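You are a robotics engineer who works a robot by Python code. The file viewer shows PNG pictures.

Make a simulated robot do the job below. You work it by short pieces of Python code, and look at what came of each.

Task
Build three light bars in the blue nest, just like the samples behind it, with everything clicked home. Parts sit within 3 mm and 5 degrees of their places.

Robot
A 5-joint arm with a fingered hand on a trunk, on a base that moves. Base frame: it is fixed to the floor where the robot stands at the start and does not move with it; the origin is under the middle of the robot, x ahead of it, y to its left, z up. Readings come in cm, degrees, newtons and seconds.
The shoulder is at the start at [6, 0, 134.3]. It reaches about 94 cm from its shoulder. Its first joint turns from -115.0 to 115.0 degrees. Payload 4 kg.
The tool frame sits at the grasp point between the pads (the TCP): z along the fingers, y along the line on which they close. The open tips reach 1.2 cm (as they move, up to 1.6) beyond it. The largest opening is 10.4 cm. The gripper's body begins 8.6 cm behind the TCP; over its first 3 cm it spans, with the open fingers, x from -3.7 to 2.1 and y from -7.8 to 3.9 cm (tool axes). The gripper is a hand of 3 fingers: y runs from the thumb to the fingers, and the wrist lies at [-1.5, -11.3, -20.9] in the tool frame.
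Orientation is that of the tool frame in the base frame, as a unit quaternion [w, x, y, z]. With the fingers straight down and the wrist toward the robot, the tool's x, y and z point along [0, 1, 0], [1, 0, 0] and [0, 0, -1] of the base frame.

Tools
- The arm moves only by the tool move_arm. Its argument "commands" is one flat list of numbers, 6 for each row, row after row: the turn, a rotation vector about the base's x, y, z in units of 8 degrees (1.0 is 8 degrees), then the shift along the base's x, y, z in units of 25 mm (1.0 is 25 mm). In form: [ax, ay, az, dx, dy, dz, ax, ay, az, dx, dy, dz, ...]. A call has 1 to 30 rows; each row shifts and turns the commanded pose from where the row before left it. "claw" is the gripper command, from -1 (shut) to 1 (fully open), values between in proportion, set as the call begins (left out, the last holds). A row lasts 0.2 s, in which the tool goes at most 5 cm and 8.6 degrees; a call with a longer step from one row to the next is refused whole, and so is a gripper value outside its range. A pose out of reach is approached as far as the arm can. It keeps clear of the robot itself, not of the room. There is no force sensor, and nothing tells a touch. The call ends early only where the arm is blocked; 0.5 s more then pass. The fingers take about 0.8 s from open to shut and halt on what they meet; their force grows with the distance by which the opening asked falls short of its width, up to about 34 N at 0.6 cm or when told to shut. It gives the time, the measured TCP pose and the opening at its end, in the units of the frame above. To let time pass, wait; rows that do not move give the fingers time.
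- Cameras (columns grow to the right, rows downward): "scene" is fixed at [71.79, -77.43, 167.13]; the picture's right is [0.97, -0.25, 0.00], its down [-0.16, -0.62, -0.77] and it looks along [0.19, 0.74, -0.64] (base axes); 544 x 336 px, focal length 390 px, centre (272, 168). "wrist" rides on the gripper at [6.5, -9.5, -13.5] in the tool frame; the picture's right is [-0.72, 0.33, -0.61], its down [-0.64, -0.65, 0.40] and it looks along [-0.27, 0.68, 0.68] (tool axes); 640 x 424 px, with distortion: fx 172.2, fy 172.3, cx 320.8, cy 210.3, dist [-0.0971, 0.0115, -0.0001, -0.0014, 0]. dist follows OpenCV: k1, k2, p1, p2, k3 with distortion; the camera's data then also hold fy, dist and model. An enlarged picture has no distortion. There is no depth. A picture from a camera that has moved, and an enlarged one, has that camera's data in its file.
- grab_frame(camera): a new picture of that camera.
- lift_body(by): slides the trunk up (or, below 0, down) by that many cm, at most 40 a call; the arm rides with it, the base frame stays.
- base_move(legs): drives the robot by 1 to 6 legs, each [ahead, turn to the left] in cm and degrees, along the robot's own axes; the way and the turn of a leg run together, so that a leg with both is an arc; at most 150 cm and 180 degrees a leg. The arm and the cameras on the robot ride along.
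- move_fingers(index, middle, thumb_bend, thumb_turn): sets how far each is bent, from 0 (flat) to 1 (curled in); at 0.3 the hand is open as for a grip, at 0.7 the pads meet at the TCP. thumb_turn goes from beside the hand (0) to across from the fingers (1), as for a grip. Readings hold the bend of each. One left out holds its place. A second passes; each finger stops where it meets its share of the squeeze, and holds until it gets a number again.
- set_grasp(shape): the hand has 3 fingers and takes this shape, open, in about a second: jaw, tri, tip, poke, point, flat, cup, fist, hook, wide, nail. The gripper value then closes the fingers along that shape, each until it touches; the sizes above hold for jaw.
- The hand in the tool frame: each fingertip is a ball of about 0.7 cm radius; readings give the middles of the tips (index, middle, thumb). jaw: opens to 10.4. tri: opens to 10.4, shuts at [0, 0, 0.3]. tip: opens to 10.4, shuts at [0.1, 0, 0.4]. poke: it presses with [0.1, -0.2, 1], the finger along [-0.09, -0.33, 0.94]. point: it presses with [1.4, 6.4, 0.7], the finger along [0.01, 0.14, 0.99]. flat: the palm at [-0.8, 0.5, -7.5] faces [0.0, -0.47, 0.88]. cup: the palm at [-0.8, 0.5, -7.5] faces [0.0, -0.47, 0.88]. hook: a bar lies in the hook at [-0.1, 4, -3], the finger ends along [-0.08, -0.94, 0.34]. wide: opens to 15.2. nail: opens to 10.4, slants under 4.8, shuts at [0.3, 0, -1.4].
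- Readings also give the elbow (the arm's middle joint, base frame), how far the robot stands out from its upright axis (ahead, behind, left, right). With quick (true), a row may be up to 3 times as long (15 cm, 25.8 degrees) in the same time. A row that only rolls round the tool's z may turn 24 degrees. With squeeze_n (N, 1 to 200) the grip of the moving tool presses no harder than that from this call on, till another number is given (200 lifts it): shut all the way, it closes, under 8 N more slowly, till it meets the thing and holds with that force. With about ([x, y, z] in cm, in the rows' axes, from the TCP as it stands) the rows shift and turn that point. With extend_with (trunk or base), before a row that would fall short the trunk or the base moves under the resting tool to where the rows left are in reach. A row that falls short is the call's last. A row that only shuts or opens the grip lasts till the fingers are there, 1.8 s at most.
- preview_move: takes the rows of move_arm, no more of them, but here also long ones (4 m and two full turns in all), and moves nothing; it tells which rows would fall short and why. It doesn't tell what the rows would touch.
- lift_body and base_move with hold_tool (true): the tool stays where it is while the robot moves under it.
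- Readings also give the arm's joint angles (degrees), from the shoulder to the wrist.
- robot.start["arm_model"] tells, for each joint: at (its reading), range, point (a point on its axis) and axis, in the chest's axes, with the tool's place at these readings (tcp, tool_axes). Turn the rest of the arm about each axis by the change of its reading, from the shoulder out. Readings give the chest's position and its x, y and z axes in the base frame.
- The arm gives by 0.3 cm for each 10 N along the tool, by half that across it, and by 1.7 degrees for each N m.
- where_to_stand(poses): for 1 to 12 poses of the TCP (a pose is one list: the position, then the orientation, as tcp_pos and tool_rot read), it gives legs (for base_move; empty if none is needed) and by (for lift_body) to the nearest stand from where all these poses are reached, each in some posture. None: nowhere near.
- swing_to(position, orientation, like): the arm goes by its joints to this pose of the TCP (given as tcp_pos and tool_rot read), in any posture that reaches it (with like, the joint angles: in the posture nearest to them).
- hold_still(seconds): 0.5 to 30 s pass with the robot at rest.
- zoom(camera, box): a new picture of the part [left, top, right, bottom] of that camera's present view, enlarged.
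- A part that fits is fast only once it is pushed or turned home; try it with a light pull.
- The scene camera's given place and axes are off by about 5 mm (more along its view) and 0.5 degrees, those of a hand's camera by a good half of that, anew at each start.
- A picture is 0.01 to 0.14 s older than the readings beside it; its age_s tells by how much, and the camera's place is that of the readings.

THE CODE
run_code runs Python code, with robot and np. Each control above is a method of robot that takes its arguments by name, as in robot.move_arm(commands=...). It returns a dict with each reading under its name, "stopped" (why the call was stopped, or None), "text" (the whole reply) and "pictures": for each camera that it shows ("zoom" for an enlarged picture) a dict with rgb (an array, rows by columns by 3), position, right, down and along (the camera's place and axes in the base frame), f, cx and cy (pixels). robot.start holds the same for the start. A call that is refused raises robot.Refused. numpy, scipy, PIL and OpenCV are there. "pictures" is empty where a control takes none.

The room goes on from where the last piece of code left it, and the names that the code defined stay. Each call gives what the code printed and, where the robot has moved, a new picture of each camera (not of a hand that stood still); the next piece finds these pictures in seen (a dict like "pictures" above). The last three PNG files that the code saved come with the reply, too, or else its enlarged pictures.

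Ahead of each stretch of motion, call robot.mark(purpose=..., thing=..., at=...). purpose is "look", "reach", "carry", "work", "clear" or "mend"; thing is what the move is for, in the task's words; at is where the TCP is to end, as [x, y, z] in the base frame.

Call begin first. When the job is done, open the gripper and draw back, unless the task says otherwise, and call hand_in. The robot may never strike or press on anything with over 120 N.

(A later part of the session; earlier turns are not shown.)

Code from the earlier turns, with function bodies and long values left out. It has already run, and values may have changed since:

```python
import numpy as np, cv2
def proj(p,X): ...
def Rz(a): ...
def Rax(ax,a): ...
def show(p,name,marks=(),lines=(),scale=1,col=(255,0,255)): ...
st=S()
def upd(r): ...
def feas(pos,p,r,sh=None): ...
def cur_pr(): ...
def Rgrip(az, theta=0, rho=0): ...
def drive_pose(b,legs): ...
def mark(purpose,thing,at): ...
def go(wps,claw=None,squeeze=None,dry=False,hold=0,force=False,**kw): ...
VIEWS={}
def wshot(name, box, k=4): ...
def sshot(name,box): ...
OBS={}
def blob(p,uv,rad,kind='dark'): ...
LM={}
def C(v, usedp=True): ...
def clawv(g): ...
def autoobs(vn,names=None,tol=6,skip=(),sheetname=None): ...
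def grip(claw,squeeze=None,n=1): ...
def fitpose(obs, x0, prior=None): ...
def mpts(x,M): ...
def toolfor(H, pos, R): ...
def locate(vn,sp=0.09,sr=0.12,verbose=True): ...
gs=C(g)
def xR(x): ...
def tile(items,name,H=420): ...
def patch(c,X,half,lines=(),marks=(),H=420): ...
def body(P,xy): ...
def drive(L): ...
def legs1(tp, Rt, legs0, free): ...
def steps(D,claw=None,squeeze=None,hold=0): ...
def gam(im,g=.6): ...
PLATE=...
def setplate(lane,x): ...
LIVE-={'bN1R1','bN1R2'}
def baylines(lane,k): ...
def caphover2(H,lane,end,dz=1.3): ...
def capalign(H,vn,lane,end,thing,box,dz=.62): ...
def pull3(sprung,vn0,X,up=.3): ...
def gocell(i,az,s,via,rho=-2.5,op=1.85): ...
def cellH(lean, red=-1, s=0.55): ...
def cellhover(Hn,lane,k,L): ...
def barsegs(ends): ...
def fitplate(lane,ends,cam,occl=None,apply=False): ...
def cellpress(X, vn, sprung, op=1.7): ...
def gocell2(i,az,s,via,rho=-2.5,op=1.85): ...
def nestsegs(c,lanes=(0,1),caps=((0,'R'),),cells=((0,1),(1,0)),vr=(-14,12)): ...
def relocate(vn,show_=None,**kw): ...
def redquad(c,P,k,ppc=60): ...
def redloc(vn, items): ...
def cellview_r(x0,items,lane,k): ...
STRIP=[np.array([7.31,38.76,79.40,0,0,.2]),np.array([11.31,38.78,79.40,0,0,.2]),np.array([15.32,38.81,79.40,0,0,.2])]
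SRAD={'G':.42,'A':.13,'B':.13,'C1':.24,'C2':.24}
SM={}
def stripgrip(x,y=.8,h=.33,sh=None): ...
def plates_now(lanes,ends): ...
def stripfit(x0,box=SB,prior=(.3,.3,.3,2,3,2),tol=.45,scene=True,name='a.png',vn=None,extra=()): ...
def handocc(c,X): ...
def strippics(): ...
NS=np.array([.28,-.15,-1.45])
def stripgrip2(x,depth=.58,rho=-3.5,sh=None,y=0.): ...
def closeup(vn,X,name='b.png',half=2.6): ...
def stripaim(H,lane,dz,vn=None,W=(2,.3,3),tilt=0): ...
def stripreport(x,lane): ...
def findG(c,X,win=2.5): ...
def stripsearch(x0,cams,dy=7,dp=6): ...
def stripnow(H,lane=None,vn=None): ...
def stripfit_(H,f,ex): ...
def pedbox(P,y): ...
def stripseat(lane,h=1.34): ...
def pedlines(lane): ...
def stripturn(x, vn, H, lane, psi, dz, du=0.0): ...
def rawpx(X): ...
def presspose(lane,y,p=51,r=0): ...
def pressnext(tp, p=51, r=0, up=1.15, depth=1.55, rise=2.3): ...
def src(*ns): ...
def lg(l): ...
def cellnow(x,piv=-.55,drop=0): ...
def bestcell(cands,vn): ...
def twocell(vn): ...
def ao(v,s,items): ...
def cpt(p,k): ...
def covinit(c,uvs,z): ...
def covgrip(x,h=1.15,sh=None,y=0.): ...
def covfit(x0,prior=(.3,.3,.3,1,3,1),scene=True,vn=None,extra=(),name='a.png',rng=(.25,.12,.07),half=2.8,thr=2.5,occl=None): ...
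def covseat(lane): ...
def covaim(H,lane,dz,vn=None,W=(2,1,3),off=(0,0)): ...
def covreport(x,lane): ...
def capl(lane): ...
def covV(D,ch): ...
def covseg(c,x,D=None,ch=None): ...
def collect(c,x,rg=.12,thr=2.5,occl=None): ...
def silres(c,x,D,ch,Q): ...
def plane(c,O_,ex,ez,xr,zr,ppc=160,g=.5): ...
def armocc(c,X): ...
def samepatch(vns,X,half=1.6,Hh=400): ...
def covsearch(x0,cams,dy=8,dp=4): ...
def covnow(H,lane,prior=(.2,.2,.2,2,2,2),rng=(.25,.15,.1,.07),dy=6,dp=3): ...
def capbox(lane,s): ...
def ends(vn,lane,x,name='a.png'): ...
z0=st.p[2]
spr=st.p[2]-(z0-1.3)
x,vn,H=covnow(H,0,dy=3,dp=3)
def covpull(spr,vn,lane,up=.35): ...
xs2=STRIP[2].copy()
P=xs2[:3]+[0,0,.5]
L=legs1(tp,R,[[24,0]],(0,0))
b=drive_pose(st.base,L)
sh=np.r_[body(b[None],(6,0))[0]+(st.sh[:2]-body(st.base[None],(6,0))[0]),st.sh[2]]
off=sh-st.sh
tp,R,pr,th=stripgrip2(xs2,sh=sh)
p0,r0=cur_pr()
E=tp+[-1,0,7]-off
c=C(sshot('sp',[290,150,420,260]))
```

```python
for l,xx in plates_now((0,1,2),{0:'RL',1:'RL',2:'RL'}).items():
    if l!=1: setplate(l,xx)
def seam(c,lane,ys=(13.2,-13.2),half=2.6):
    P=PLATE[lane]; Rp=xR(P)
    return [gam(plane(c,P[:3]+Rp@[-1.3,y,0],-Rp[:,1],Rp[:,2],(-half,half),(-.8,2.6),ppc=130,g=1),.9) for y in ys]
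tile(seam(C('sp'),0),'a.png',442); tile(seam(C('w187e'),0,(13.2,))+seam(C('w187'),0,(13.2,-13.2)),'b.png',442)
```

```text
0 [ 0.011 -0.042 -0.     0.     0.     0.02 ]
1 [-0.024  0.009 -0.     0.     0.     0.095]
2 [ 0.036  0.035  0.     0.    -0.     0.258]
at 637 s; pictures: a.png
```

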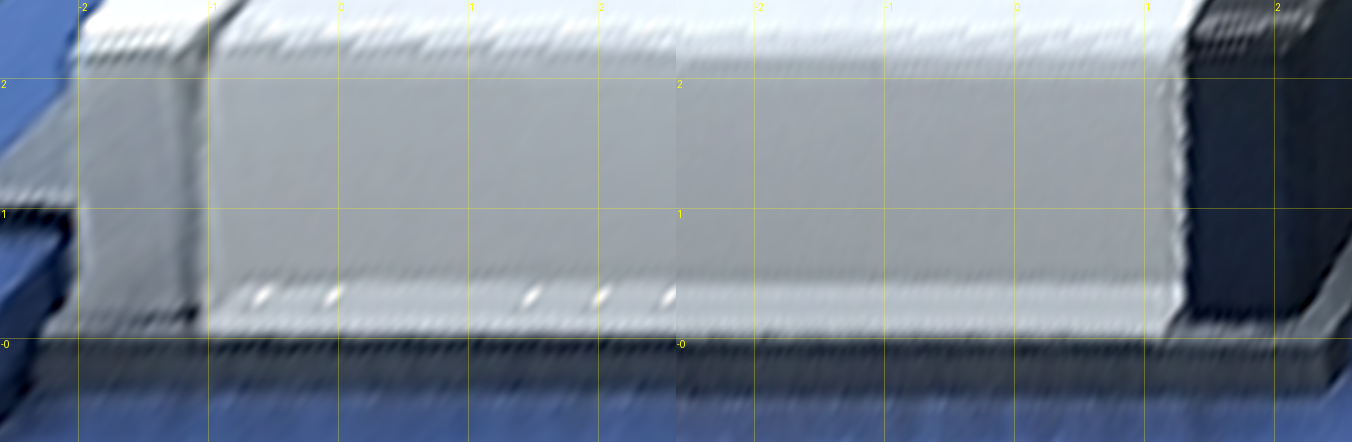

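```python
mark('reach','LED strip',tp)
drive(L)
upd(robot.set_grasp(shape='nail'))
SKIP=['c0','n1','n2','g1','bS1A','g2','bS2A','bN0T','bN1T','bN2T']
tp,R,pr,th=stripgrip2(xs2); print(tp,pr,th)
go([(tp+[-.2,0,4.0],*pr),(tp+[0,0,2.0],*pr,1.0)],claw=clawv(2.5),squeeze=34,v=1.6,blend=1.2,acc=1,hold=2)
x,vn=stripfit(xs2,prior=(.3,.3,.02,.1,.1,.8))
```

```text
drive: base [-46.338  31.034  84.73 ] err [0.207 0.092 0.1  ] sh [-45.803  36.689 112.405] t 639.0 None []
[15.539 38.53  78.462] [49.499 -0.063] 0.03450710449055798
go 5 rows: tcp [15.615 38.552 80.5  ] err [0.076 0.022 0.038] [-0.102 -0.151  0.296] gap 2.58 stop None
["joints allow a turn about the tool's z of: [0.0, 0.0]"]
locate w188 0 pts dp [ 0.088 -0.009  0.011 -0.01  -0.004  0.007] sd [0.06 0.06 0.06] rms None
marks ['wG', 'wA', 'wB', 'wE', 'sG', 'sB', 'sC2', 'sD'] rms 0.43
strip [15.296 38.8   79.393  0.012  0.002  0.217]
tips in strip axes [[1.94, -0.03, 2.64], [-0.42, -1.08, 5.84], [-2.04, -0.14, 2.49]] gap 2.58
at 642 s; pictures: scene, wrist, a.png
```

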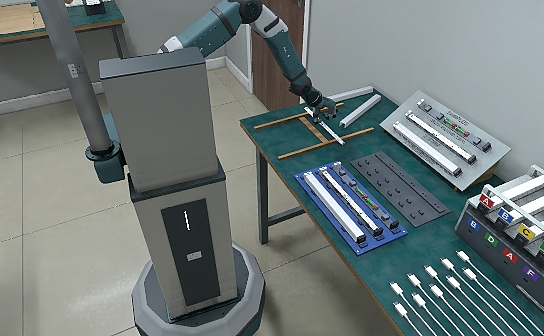

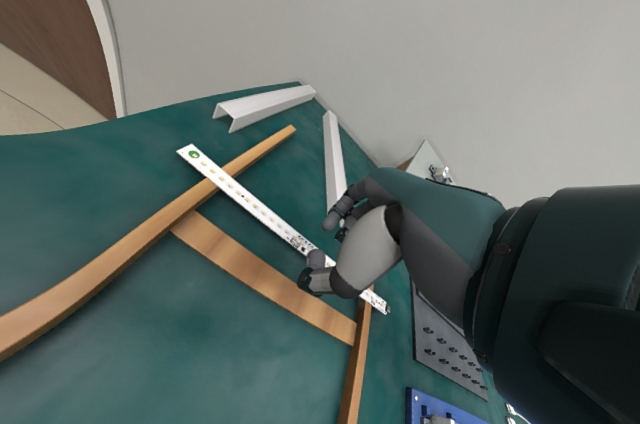

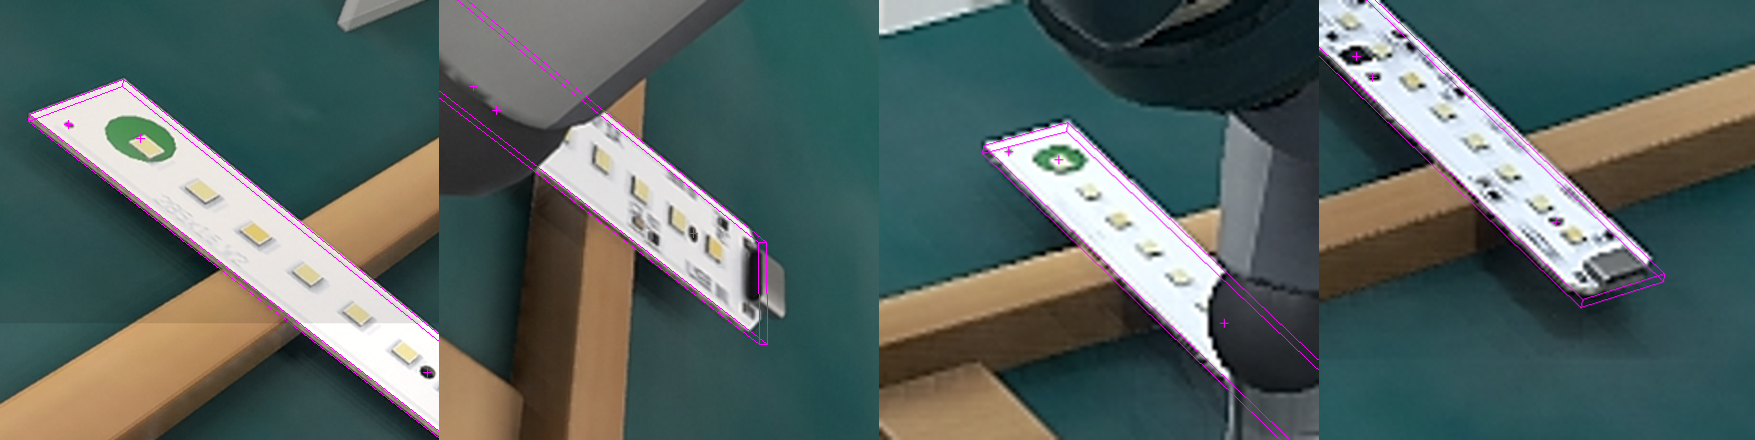

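```python
xs2=x.copy(); xs2[2]=79.40
tp,R,pr,th=stripgrip2(xs2); d=tp-C(vn)['tp']; d[2]-=.04; print(d)
steps([(d[0]*.6,d[1]*.6,d[2]*.35),(d[0]*.4,d[1]*.4,d[2]*.3),(0,0,d[2]*.2),(0,0,d[2]*.15)],hold=1)
x,vn=stripfit(xs2,prior=(.1,.1,.02,.1,.1,.3),scene=False)
```

```text
[-0.012 -0.041 -2.067]
steps: tcp [15.594 38.393 78.57 ] moved [-0.021 -0.159 -1.93 ] asked [-0.012 -0.041 -2.067] gap 2.47 None t 643.0
locate w189 0 pts dp [-0.032 -0.055  0.045  0.032 -0.038  0.062] sd [0.06 0.06 0.06] rms None
marks ['wG', 'wA', 'wB', 'wE'] rms 0.26
strip [15.323 38.8   79.405 -0.041  0.001  0.265]
tips in strip axes [[2.21, -0.12, 0.57], [-0.35, -1.19, 3.86], [-1.77, -0.01, 0.49]] gap 2.47
at 643 s; pictures: scene, wrist, a.png
```

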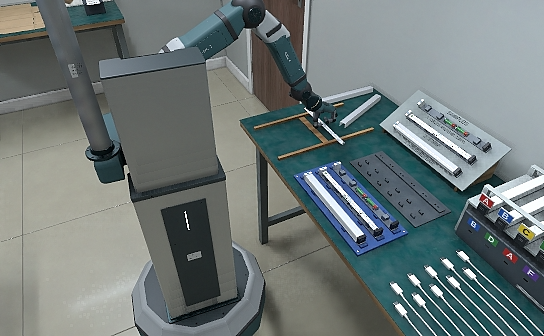

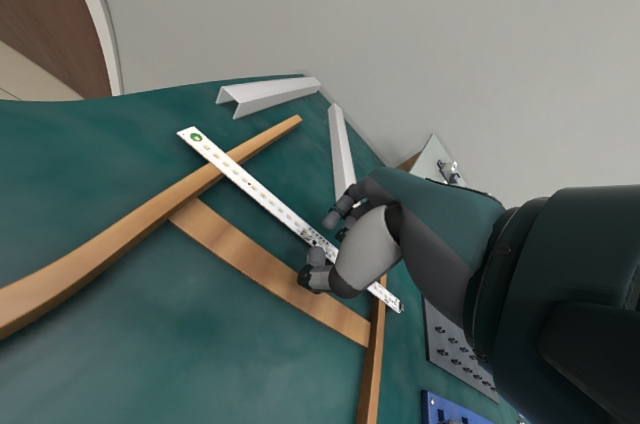

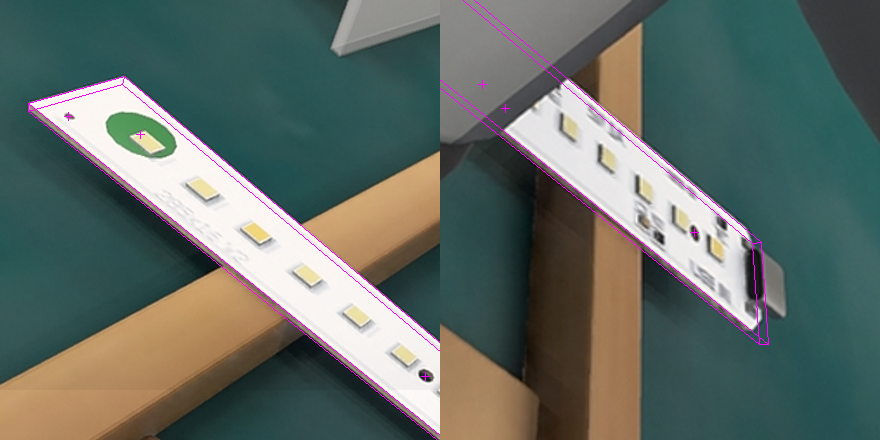

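```python
grip(-1,5)
c=C(vn); H=(c['tR'].T@(x[:3]-c['tp']),c['tR'].T@xR(x))
mark('carry','LED strip',stripseat(2)+[.2,-.2,-.9])
steps([(0,0,.25),(0,0,.4),(0,0,.6),(0,0,.8)])
p0,r0=cur_pr()
go([(st.p+[-.7,0,2.5],p0,r0),(np.array([9.2,st.p[1]-.1,85.2]),p0,r0)],claw=-1,squeeze=12,v=2.5,blend=2,acc=.7,hold=1)
SKIP=['c0','n2','g1','bS1A','g2','bS2A','bN0T','bN1T','bN2T']
x,vn,H=stripnow(H)
tp,Rt=toolfor(H,stripseat(2),Rz(PLATE[2][5])@Rax([1,0,0],-1.6)); L=legs1(tp,Rt,[[-39,0]],(0,0))
```

```text
grip: tcp [15.557 38.41  78.61 ] gap 1.0 tips [[0.27, 1.01, -1.32], [-0.89, -0.43, -5.45], [0.31, -1.49, -1.55]] None t 644.7
steps: tcp [15.468 38.632 80.48 ] moved [-0.088  0.222  1.87 ] asked [0.   0.   2.05] gap 0.99 None t 646.0
go 5 rows: tcp [ 9.255 38.463 85.12 ] err [ 0.055 -0.069 -0.08 ] [-0.246 -0.192  0.17 ] gap 0.87 stop None
["joints allow a turn about the tool's z of: [0.0, 0.0]"]
locate w190 0 pts dp [ 0.082  0.067 -0.046 -0.088 -0.078  0.004] sd [0.06 0.06 0.06] rms None
search [-4.93   0.434  0.079 -0.013 -0.009] G [350.076 177.26 ]
marks ['wG', 'wA', 'wB', 'wE', 'sB', 'sC2', 'sD'] rms 1.09
strip [ 8.991 38.777 85.986  0.653  3.062 -5.135]
tips in strip axes [[1.09, -0.0, 0.62], [-0.56, -1.33, 5.01], [-1.33, -0.13, 0.52]] gap 0.87
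in hand [ 0.382 -0.133 -0.829] turned [2.794 0.154 5.063]
legs [[-42.93, 0.0]] base [-50.285 -11.729  84.73 ] sh [-49.692  -5.892 112.37 ] pr [46.653 -3.519] ik (array([ 81.526,  47.843, 114.717, -25.906,  -3.519]), np.float64(43.745106294750414)) margins [np.float64(19.6), np.float64(52.7), np.float64(9.1)]
at 648 s; pictures: scene, wrist, a.png
```

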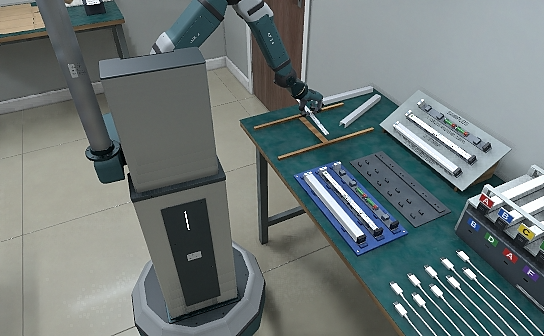

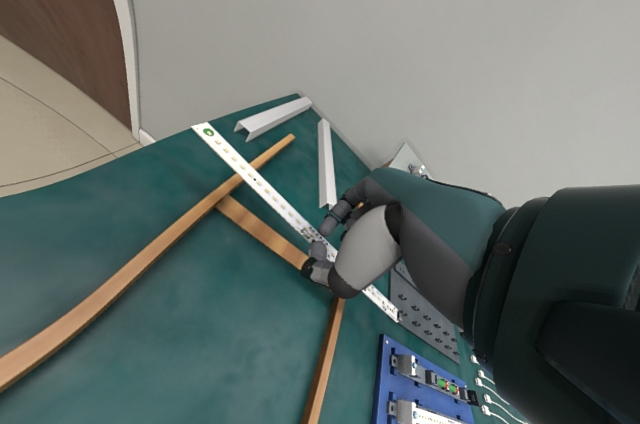

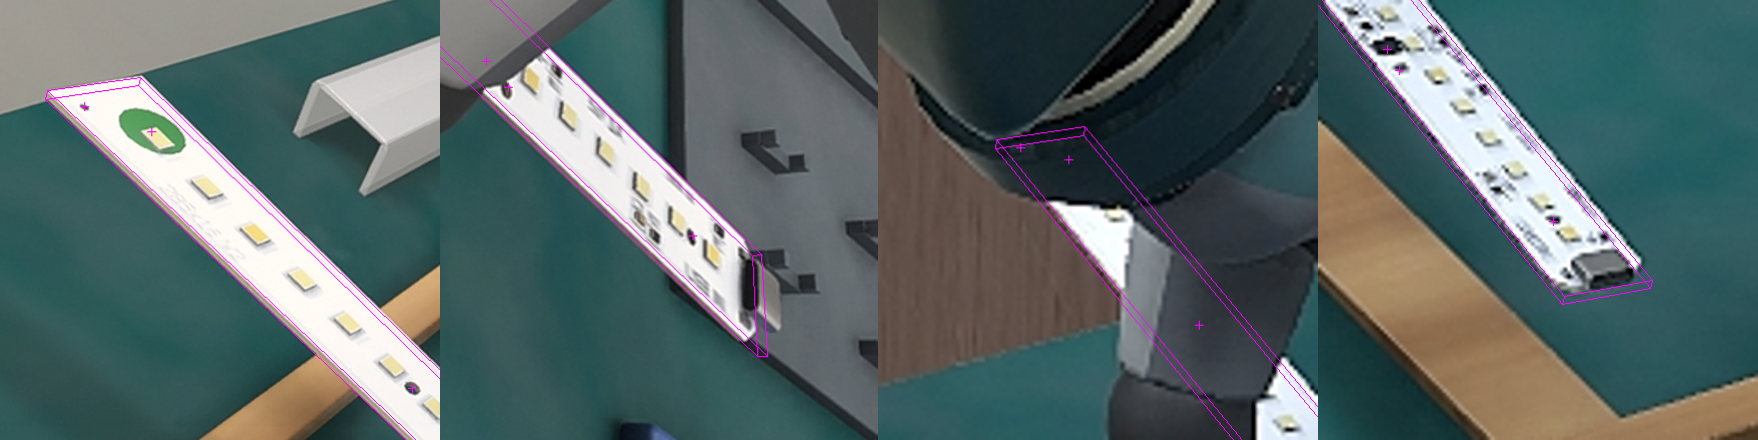

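```python
drive(L)
SKIP=['c0','c1','n2','g1','g2','bS1A','bS2A','bN0T','bN1T','bN2T']
t,pr=stripaim(H,2,1.9,W=(1,.3,3),tilt=-1.6)
pr=np.array([48.3,pr[1]]); t=stripseat(2)+[0,0,1.9]-feas(t,*pr)[0]@H[0]
go([(t+[0,0,1.8],*pr),(t,*pr,1.0)],v=1.8,w=3,blend=1,acc=.6,hold=1)
x,vn,H=stripnow(H,2)
```

```text
drive: base [-50.45  -12.216  85.03 ] err [-0.165 -0.482  0.3  ] sh [-49.764  -5.746 112.438] t 650.3 None []
aim [ 5.538 -1.505 81.978] [46.593 -3.699] turn left [-0.114 -0.067 -0.011]
go 5 rows: tcp [ 5.602 -1.463 81.96 ] err [ 0.088  0.044 -0.011] [ 0.119  0.079 -0.17 ] gap 0.79 stop None
["joints allow a turn about the tool's z of: [0.0, 0.0]"]
locate w191 0 pts dp [-0.048  0.016  0.     0.008 -0.02   0.031] sd [0.06 0.06 0.06] rms None
search [-0.255 -0.162 -0.033 -0.023  0.001] G [350.674 179.769]
marks ['wG', 'wA', 'wE', 'sB', 'sC2', 'sD'] rms 0.29
strip [ 5.304 -1.131 82.793 -1.815  0.377 -0.018]
tips in strip axes [[1.21, 0.05, 0.56], [-0.33, -1.3, 4.99], [-1.21, -0.09, 0.52]] gap 0.79
in hand [ 0.346 -0.243 -0.87 ] turned [-1.329 -0.292  0.32 ]
  y 11.5 [ 0.13 -0.02  1.56]  y 0 [ 0.03 -0.02  1.92]  y -11 [-0.06 -0.01  2.27]  yaw,pitch,roll [-0.49 -1.82  0.38]
at 652 s; pictures: scene, wrist, a.png
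```

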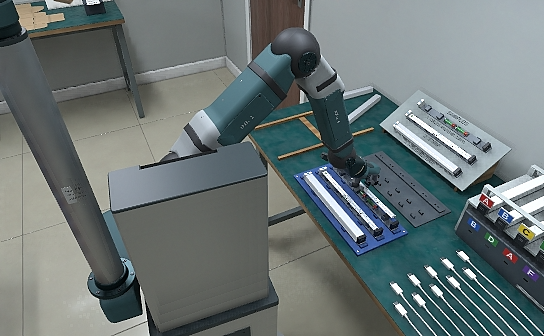

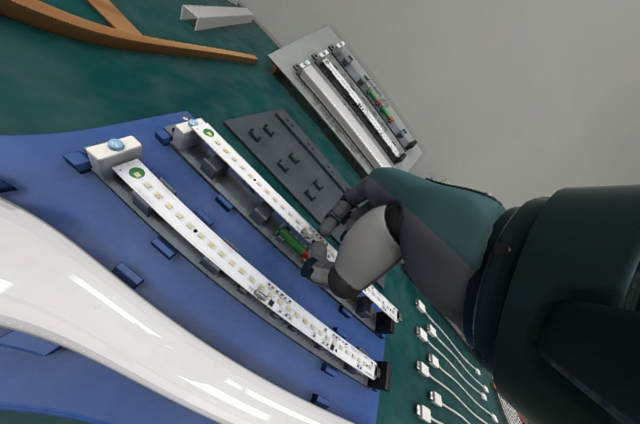

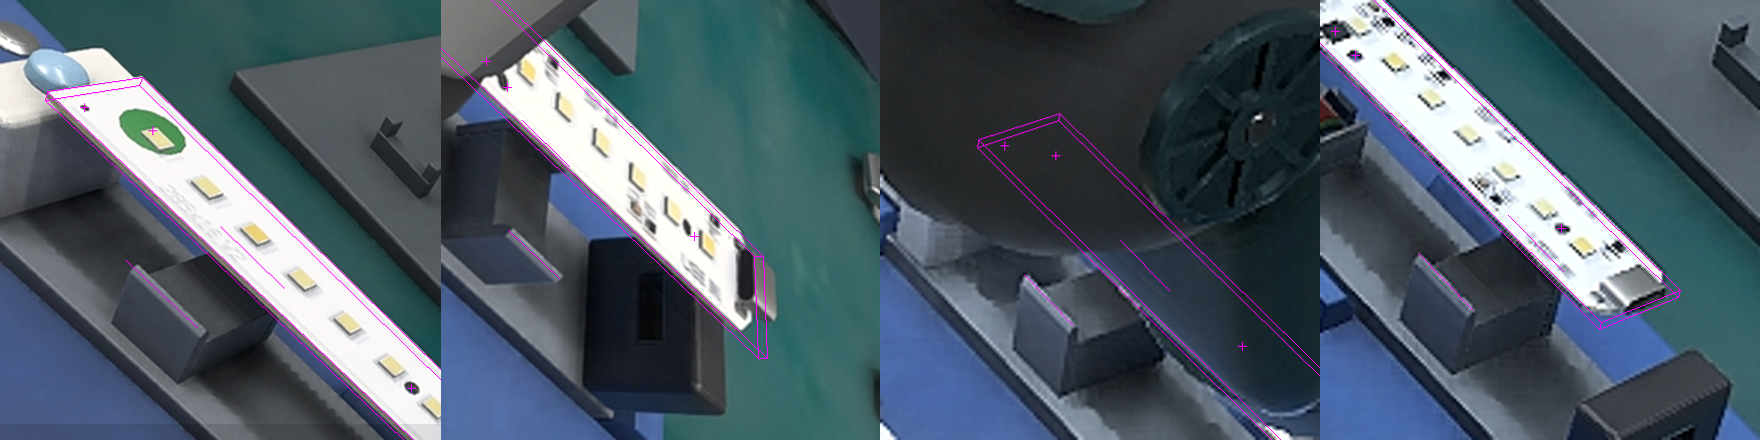

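```python
c=C('sp'); xs_=np.r_[stripseat(1)+[0,0,-.05],0,0,PLATE[1][5]]; ob=[]
for n,X in mpts(xs_,SM).items():
    pp=c['f']/((X-c['position'])@c['along']); uv=proj(c,X); r=blob(c,uv,max(3,pp*SRAD[n]),'green' if n=='G' else 'dark')
    if r is not None and np.hypot(*(r-uv))<5: ob.append((c,SM[n],r,.5)); print(n,r-uv)
S1=fitpose(ob,xs_,[.2,.2,.003,.01,.02,.5]); M_=mpts(S1,SM)
LM['gL1']=M_['G']; LM['bL1A']=M_['A']; LM['bL1B']=M_['B']; LIVE|={'gL1','bL1A','bL1B'}
print(autoobs(vn,['gL1','bL1A','bL1B','n1','n3','n4'],tol=12)); locate(vn)
x,vn,H=stripnow(H,2,vn=vn)
```

```text
G [ 0.404 -0.097]
A [ 0.587 -0.048]
B [ 0.67  -0.255]
C2 [ 1.564 -0.238]
D [ 0.779 -0.177]
pose [-0.447 -1.256 80.822  0.     0.     0.307] sd [0.014 0.014 0.003 0.01  0.02  0.076] rms 0.39
['bL1A']
locate w191 1 pts dp [-0.114  0.076 -0.013  0.006 -0.02   0.036] sd [0.025 0.015 0.057] rms 0.11
search [ 0.119 -0.043  0.016  0.02  -0.007] G [350.674 179.769]
marks ['wG', 'wA', 'wB', 'wE', 'sB', 'sC2', 'sD'] rms 0.36
strip [ 5.33  -1.058 82.705 -1.604  0.94   0.291]
tips in strip axes [[1.11, 0.03, 0.65], [-0.48, -1.29, 5.07], [-1.3, -0.1, 0.59]] gap 0.79
in hand [ 0.354 -0.156 -0.788] turned [ 0.532  0.293 -0.294]
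  y 11.5 [0.09 0.05 1.51]  y 0 [0.06 0.05 1.84]  y -11 [0.02 0.06 2.14]  yaw,pitch,roll [-0.17 -1.6   0.94]
at 652 s; pictures: a.png
```

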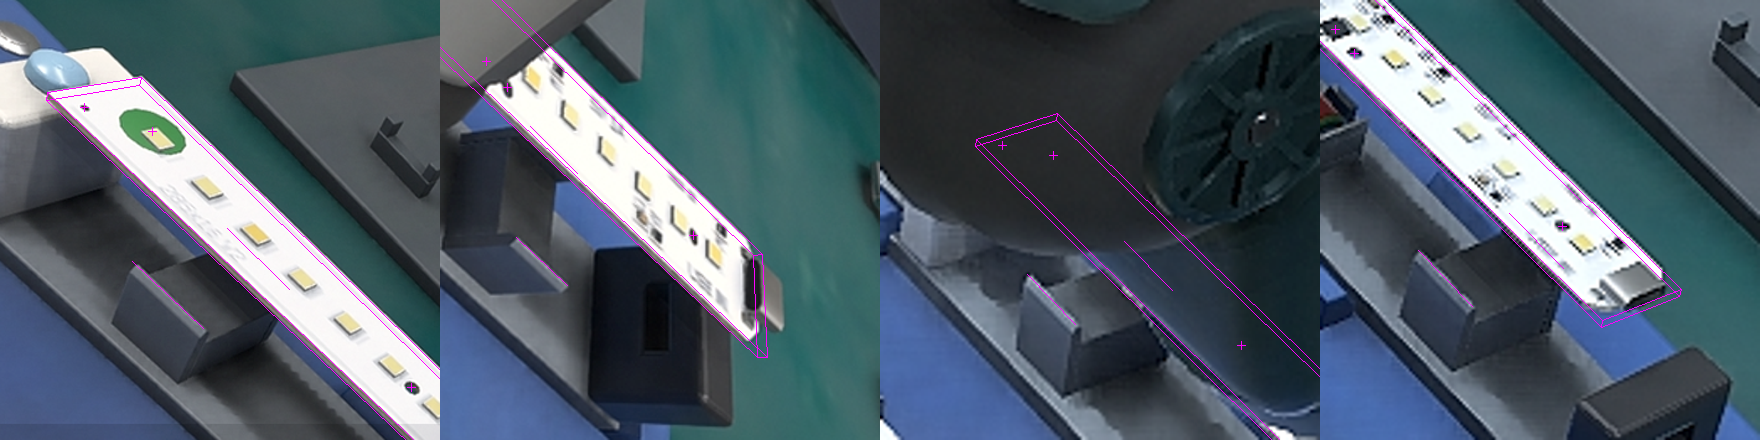

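```python
mark('work','LED strip',st.p+[0,0,-1.9])
steps([(-.06,-.04,-.25),(0,0,-.4),(0,0,-.3)],hold=1)
x,vn,H=stripnow(H,2)
```

```text
steps: tcp [ 5.547 -1.483 80.9  ] moved [-0.055 -0.02  -1.06 ] asked [-0.06 -0.04 -0.95] gap 0.79 None t 652.8
locate w192 1 pts dp [ 0.011  0.081  0.062  0.002 -0.084  0.125] sd [0.026 0.015 0.056] rms 0.09
search [ 1.681 -0.457  0.005 -0.01  -0.016] G [332.955 188.791]
marks ['wG', 'wA', 'wB', 'wE', 'sB', 'sC2', 'sD'] rms 0.46
strip [ 5.26  -1.106 81.606 -1.912  0.689  2.071]
tips in strip axes [[1.12, 0.03, 0.65], [-0.49, -1.27, 5.07], [-1.43, -0.15, 0.56]] gap 0.79
in hand [ 0.316 -0.171 -0.779] turned [-0.18  -0.165 -1.762]
  y 11.5 [-0.34 -0.    0.35]  y 0 [-0.01  0.01  0.74]  y -11 [0.29 0.02 1.1 ]  yaw,pitch,roll [ 1.61 -1.9   0.72]
at 653 s; pictures: scene, wrist, a.png
```

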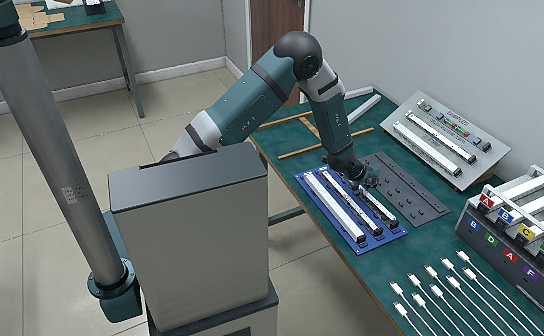

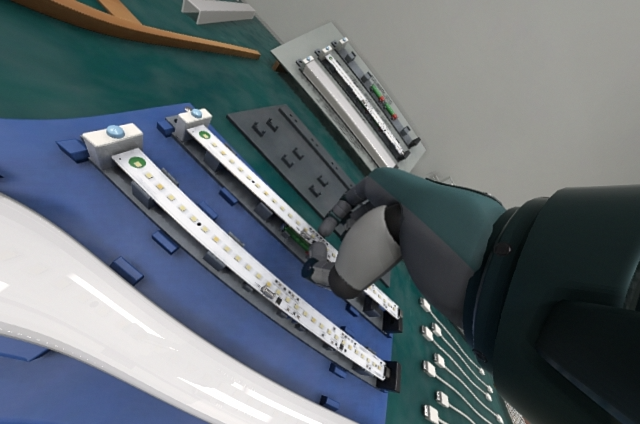

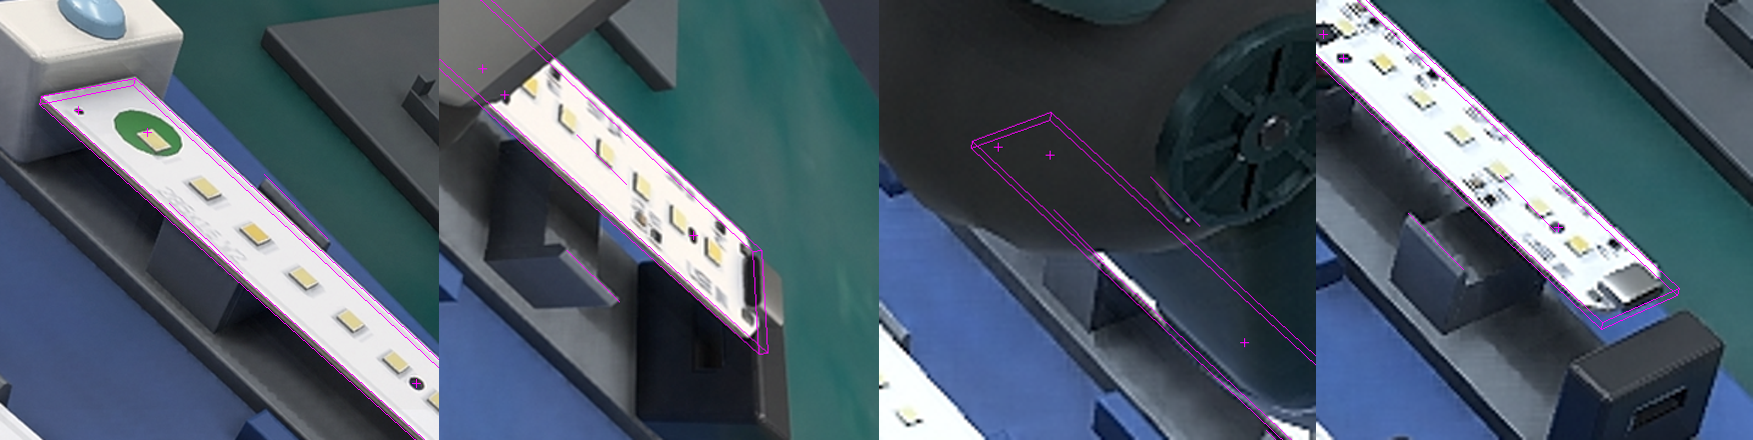

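```python
steps([(.05,0,.18),(.2,0,0)],hold=1)
x,vn,H=stripnow(H,2)
```

```text
steps: tcp [ 5.73 -1.59 81.05] moved [ 0.182 -0.108  0.15 ] asked [0.25 0.   0.18] gap 0.79 None t 654.1
locate w193 1 pts dp [ 0.016  0.016 -0.069  0.01   0.053  0.036] sd [0.025 0.015 0.056] rms 0.06
search [ 0.162  0.001 -0.007  0.01  -0.007] G [331.465 189.249]
marks ['wG', 'wA', 'wB', 'wE', 'sB', 'sC2', 'sD'] rms 0.25
strip [ 5.457 -1.21  81.886 -1.842  0.1    2.195]
tips in strip axes [[1.13, 0.04, 0.64], [-0.43, -1.25, 5.08], [-1.42, -0.14, 0.57]] gap 0.79
in hand [ 0.307 -0.174 -0.778] turned [-0.618  0.029 -0.177]
  y 11.5 [-0.16 -0.11  0.65]  y 0 [ 0.18 -0.1   1.02]  y -11 [ 0.51 -0.09  1.37]  yaw,pitch,roll [ 1.72 -1.84  0.14]
at 654 s; pictures: scene, wrist, a.png
```

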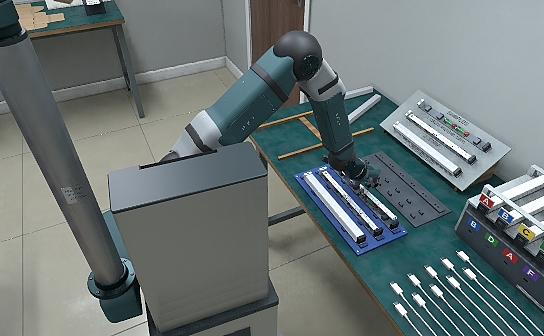

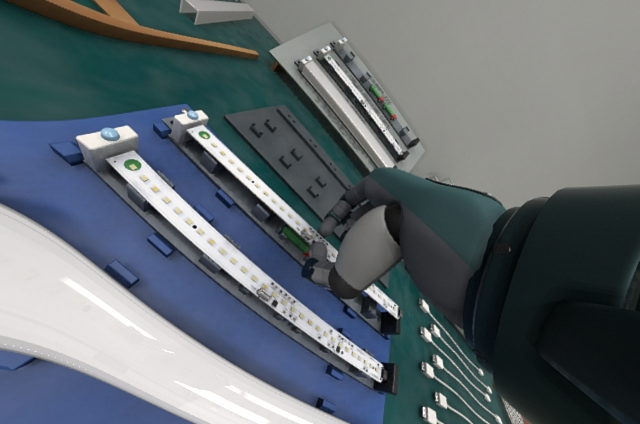

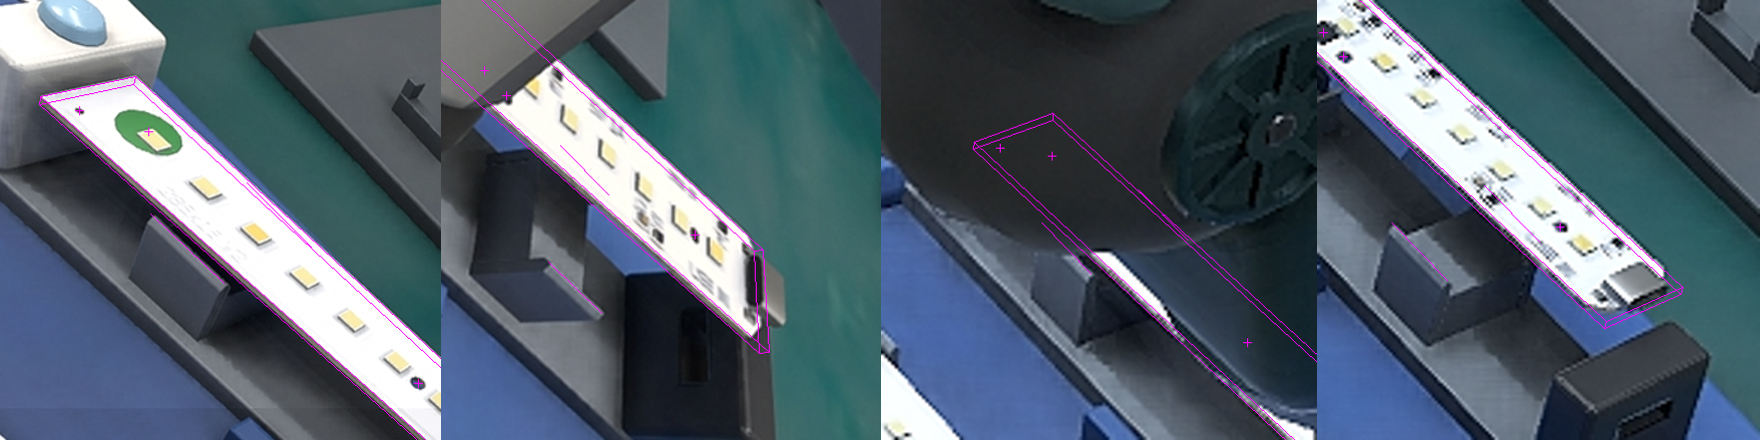

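```python
t,pr=stripturn(x,vn,H,2,-.9,.75,du=.12)
go([(t,*pr,.4)],v=.4,w=.8,acc=.3,hold=1)
x,vn,H=stripnow(H,2)
```

```text
aim [ 5.656 -1.418 80.867] [48.29  -2.168] turn left [0.9   0.006 0.001]
go 2 rows: tcp [ 5.641 -1.42  80.87 ] err [-0.021  0.066  0.091] [-0.038  0.143  0.077] gap 0.79 stop None
["joints allow a turn about the tool's z of: [0.0, 0.0]"]
locate w194 1 pts dp [0.022 0.104 0.035 0.011 0.041 0.05 ] sd [0.025 0.015 0.056] rms 0.06
search [ 0.121 -0.106  0.018  0.009  0.006] G [330.686 189.774]
marks ['wG', 'wA', 'wB', 'wE', 'sB', 'sC2', 'sD'] rms 0.49
strip [ 5.335 -1.13  81.594 -1.024  0.447  1.315]
tips in strip axes [[1.13, 0.03, 0.64], [-0.46, -1.25, 5.07], [-1.43, -0.14, 0.57]] gap 0.79
in hand [ 0.307 -0.172 -0.778] turned [ 0.234 -0.015 -0.078]
  y 11.5 [-0.11 -0.02  0.52]  y 0 [ 0.06 -0.02  0.72]  y -11 [ 0.22 -0.01  0.92]  yaw,pitch,roll [ 0.84 -1.02  0.46]
at 655 s; pictures: scene, wrist, a.png
```

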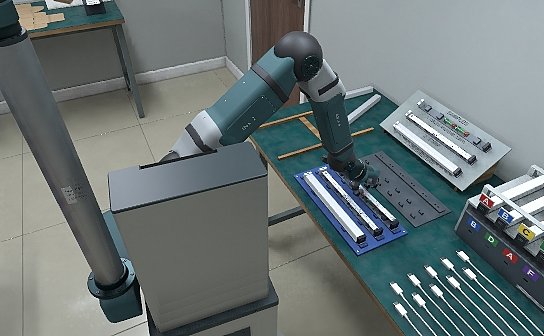

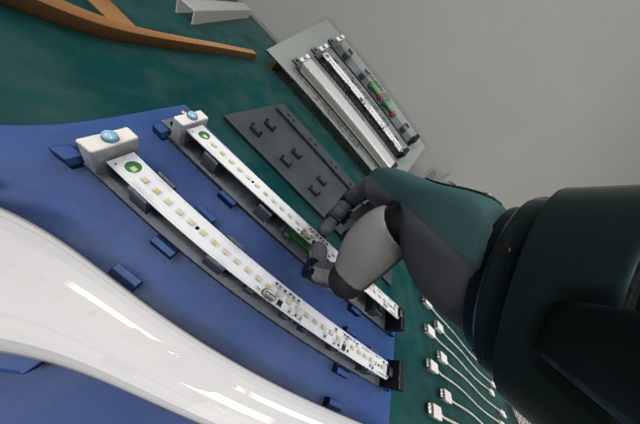

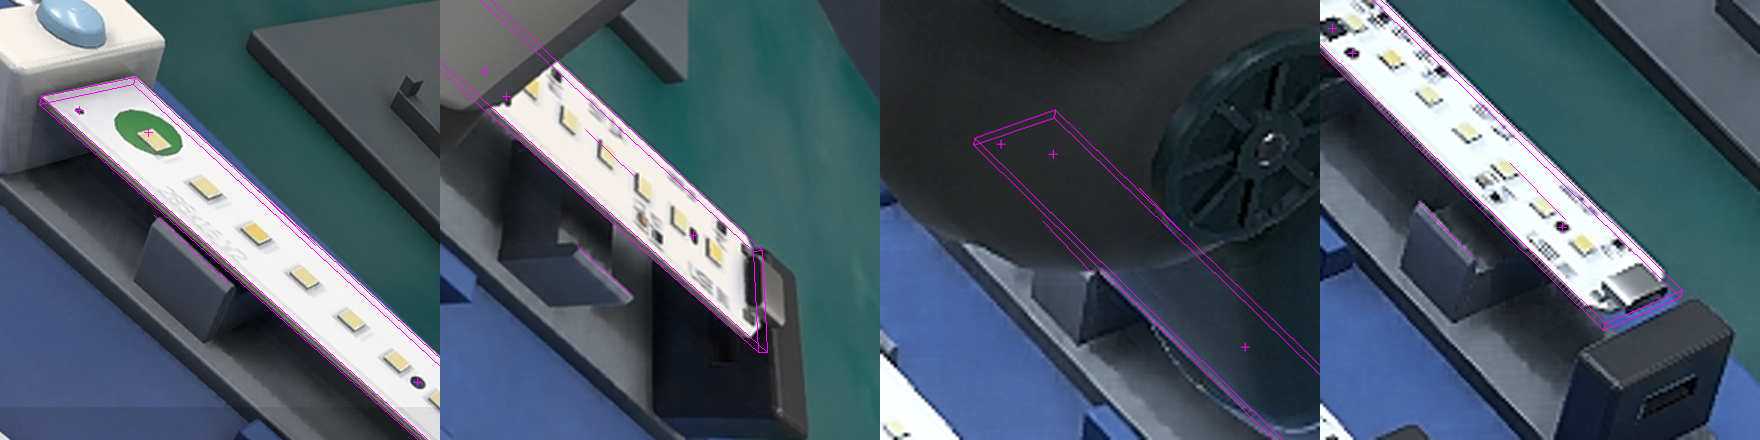

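```python
steps([(.05,0,-.08),(0,0,-.17),(0,0,-.15)],hold=1)
x,vn,H=stripnow(H,2)
```

```text
steps: tcp [ 5.682 -1.265 80.41 ] moved [ 0.041  0.155 -0.46 ] asked [ 0.05  0.   -0.4 ] gap 0.79 None t 655.9
locate w195 1 pts dp [-0.015 -0.001 -0.042 -0.004 -0.03   0.044] sd [0.025 0.015 0.056] rms 0.07
search [ 0.56   0.549  0.022  0.009 -0.035] G [328.989 187.22 ]
marks ['wG', 'wA', 'wB', 'wE', 'sB', 'sC2', 'sD'] rms 0.5
strip [ 5.484 -1.063 81.21  -0.638  0.304  1.585]
tips in strip axes [[1.14, 0.04, 0.64], [-0.45, -1.21, 5.08], [-1.42, -0.12, 0.57]] gap 0.79
in hand [ 0.302 -0.178 -0.78 ] turned [-0.083  0.395 -0.21 ]
  y 11.5 [-0.01  0.04  0.21]  y 0 [0.21 0.05 0.34]  y -11 [0.42 0.05 0.46]  yaw,pitch,roll [ 1.11 -0.63  0.31]
at 656 s; pictures: scene, wrist, a.png
```

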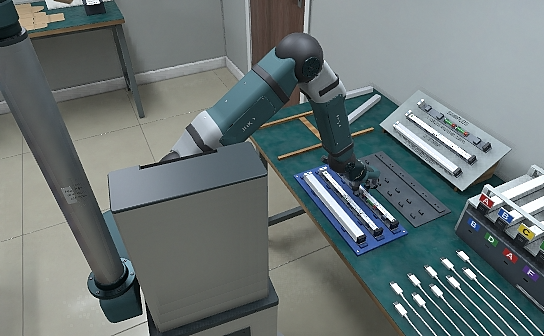

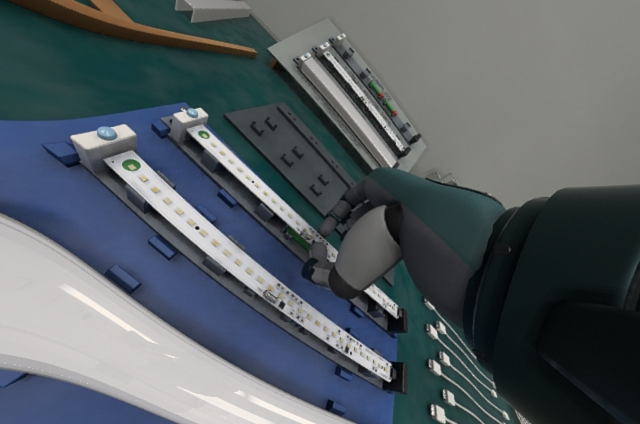

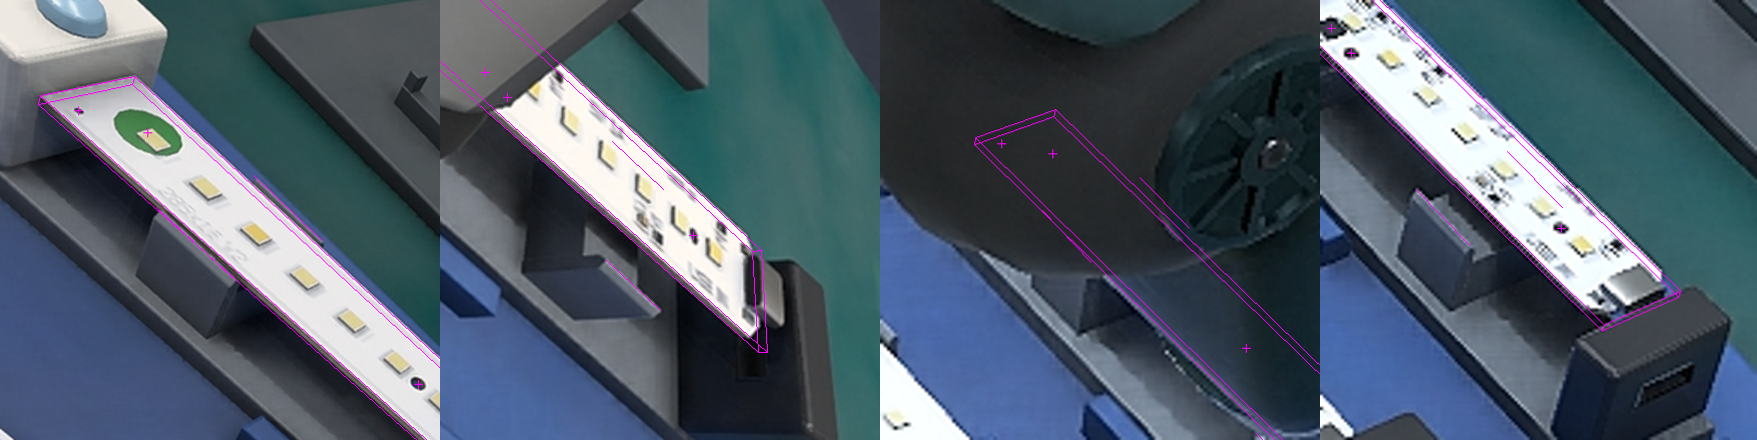

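```python
steps([(-.11,-.03,-.02),(-.11,0,-.02)],hold=1)
x,vn,H=stripnow(H,2)
```

```text
steps: tcp [ 5.482 -1.5   80.43 ] moved [-0.2   -0.235  0.02 ] asked [-0.22 -0.03 -0.04] gap 0.79 None t 656.5
locate w196 2 pts dp [-0.039 -0.038  0.237 -0.006 -0.045 -0.113] sd [0.017 0.01  0.041] rms 0.7
search [-0.846 -0.033  0.005  0.013 -0.045] G [340.238 186.601]
marks ['wG', 'wA', 'wB', 'wE', 'sB', 'sC2', 'sD'] rms 0.76
strip [ 5.151 -1.25  81.339 -0.792 -0.437  0.413]
tips in strip axes [[1.15, 0.09, 0.63], [-0.36, -1.2, 5.09], [-1.41, -0.12, 0.59]] gap 0.79
in hand [ 0.273 -0.183 -0.779] turned [-0.748 -0.191  0.979]
  y 11.5 [-0.11 -0.14  0.31]  y 0 [-0.12 -0.14  0.47]  y -11 [-0.14 -0.14  0.62]  yaw,pitch,roll [-0.07 -0.79 -0.43]
at 657 s; pictures: scene, wrist, a.png
```

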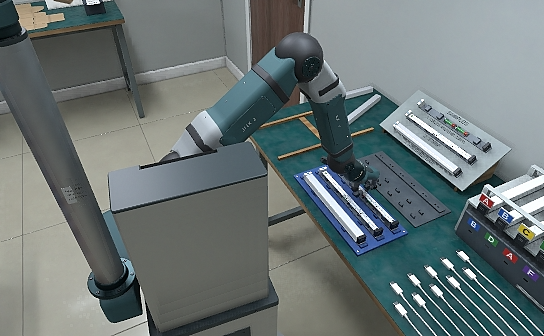

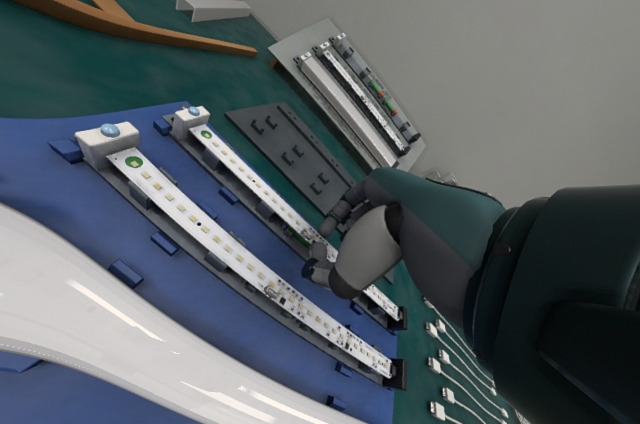

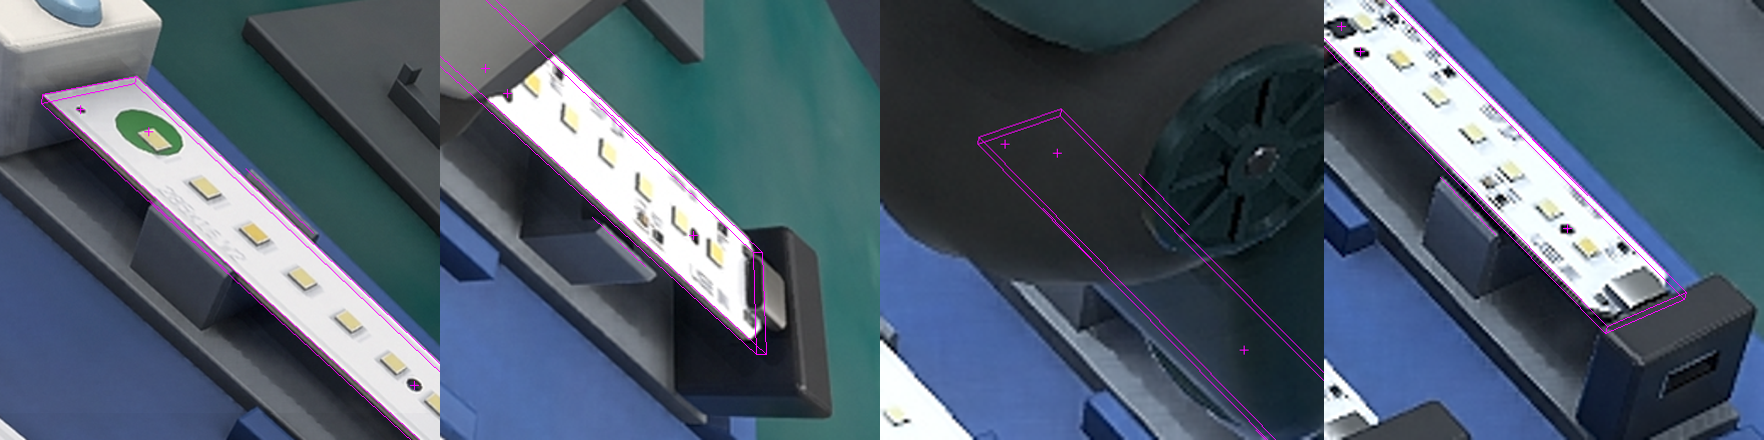

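```python
print([(n,proj(C(vn),LM[n])-uv) for (v,n),(uv,s) in OBS.items() if v==vn])
for n in('gL1','bL1B'): OBS.pop((vn,n),None)
SKIP+=['gL1','bL1B']; locate(vn)
x,vn,H=stripnow(H,2,vn=vn)
```

```text
[('bL1A', array([-0.013, -0.107])), ('n3', array([0.963, 0.985]))]
locate w196 2 pts dp [-0.039 -0.038  0.237 -0.006 -0.045 -0.113] sd [0.017 0.01  0.041] rms 0.7
search [ 0.064  0.058 -0.012  0.01  -0.019] G [340.238 186.601]
marks ['wG', 'wA', 'wB', 'wE', 'sB', 'sC2', 'sD'] rms 0.76
strip [ 5.151 -1.25  81.339 -0.79  -0.642  0.415]
tips in strip axes [[1.15, 0.09, 0.62], [-0.34, -1.2, 5.09], [-1.41, -0.12, 0.59]] gap 0.79
in hand [ 0.273 -0.183 -0.78 ] turned [-0.204 -0.013  0.001]
  y 11.5 [-0.11 -0.14  0.31]  y 0 [-0.12 -0.14  0.47]  y -11 [-0.14 -0.14  0.62]  yaw,pitch,roll [-0.06 -0.79 -0.64]
at 657 s; pictures: a.png
```

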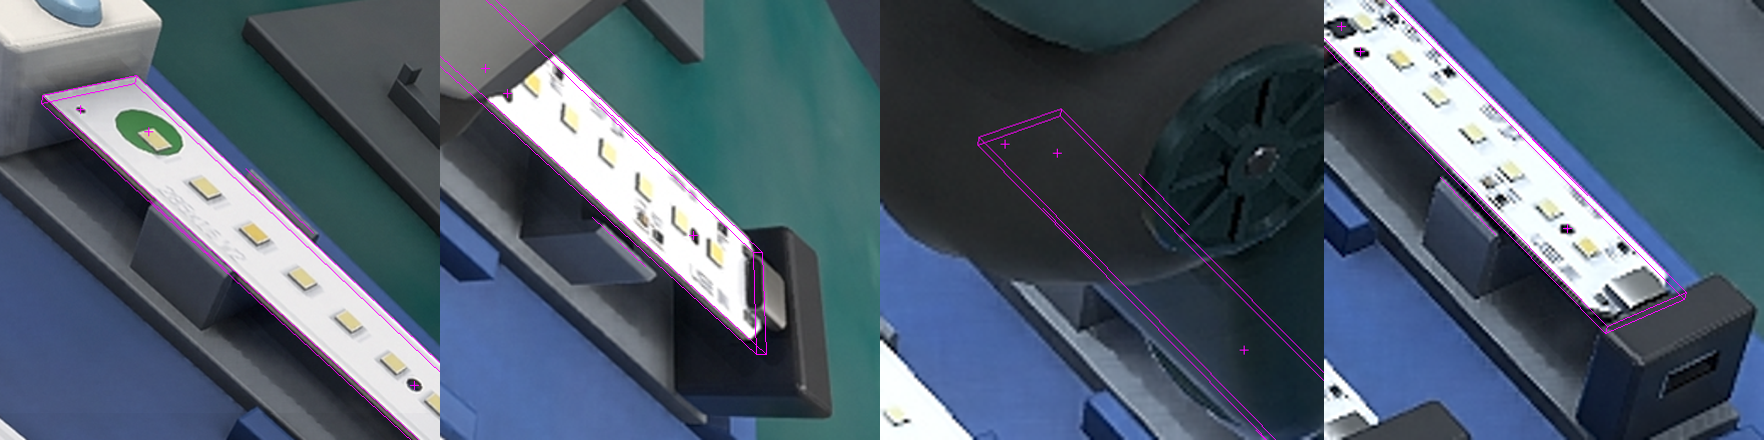

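```python
OBS.pop((vn,'n3'),None); SKIP+=['n3']; locate(vn)
x,vn,H=stripnow(H,2,vn=vn)
```

```text
locate w196 1 pts dp [ 0.047  0.008  0.058  0.05  -0.049 -0.   ] sd [0.026 0.015 0.056] rms 0.06
search [ 0.106 -0.036  0.006  0.022 -0.012] G [340.238 186.601]
marks ['wG', 'wA', 'wB', 'wE', 'sB', 'sC2', 'sD'] rms 0.52
strip [ 5.248 -1.178 81.16  -0.93   0.605  0.409]
tips in strip axes [[1.12, 0.06, 0.65], [-0.46, -1.24, 5.08], [-1.43, -0.15, 0.56]] gap 0.79
in hand [ 0.3   -0.17  -0.779] turned [ 1.264 -0.109  0.085]
  y 11.5 [-0.01 -0.07  0.1 ]  y 0 [-0.03 -0.06  0.29]  y -11 [-0.04 -0.06  0.47]  yaw,pitch,roll [-0.06 -0.93  0.61]
at 657 s; pictures: a.png
```

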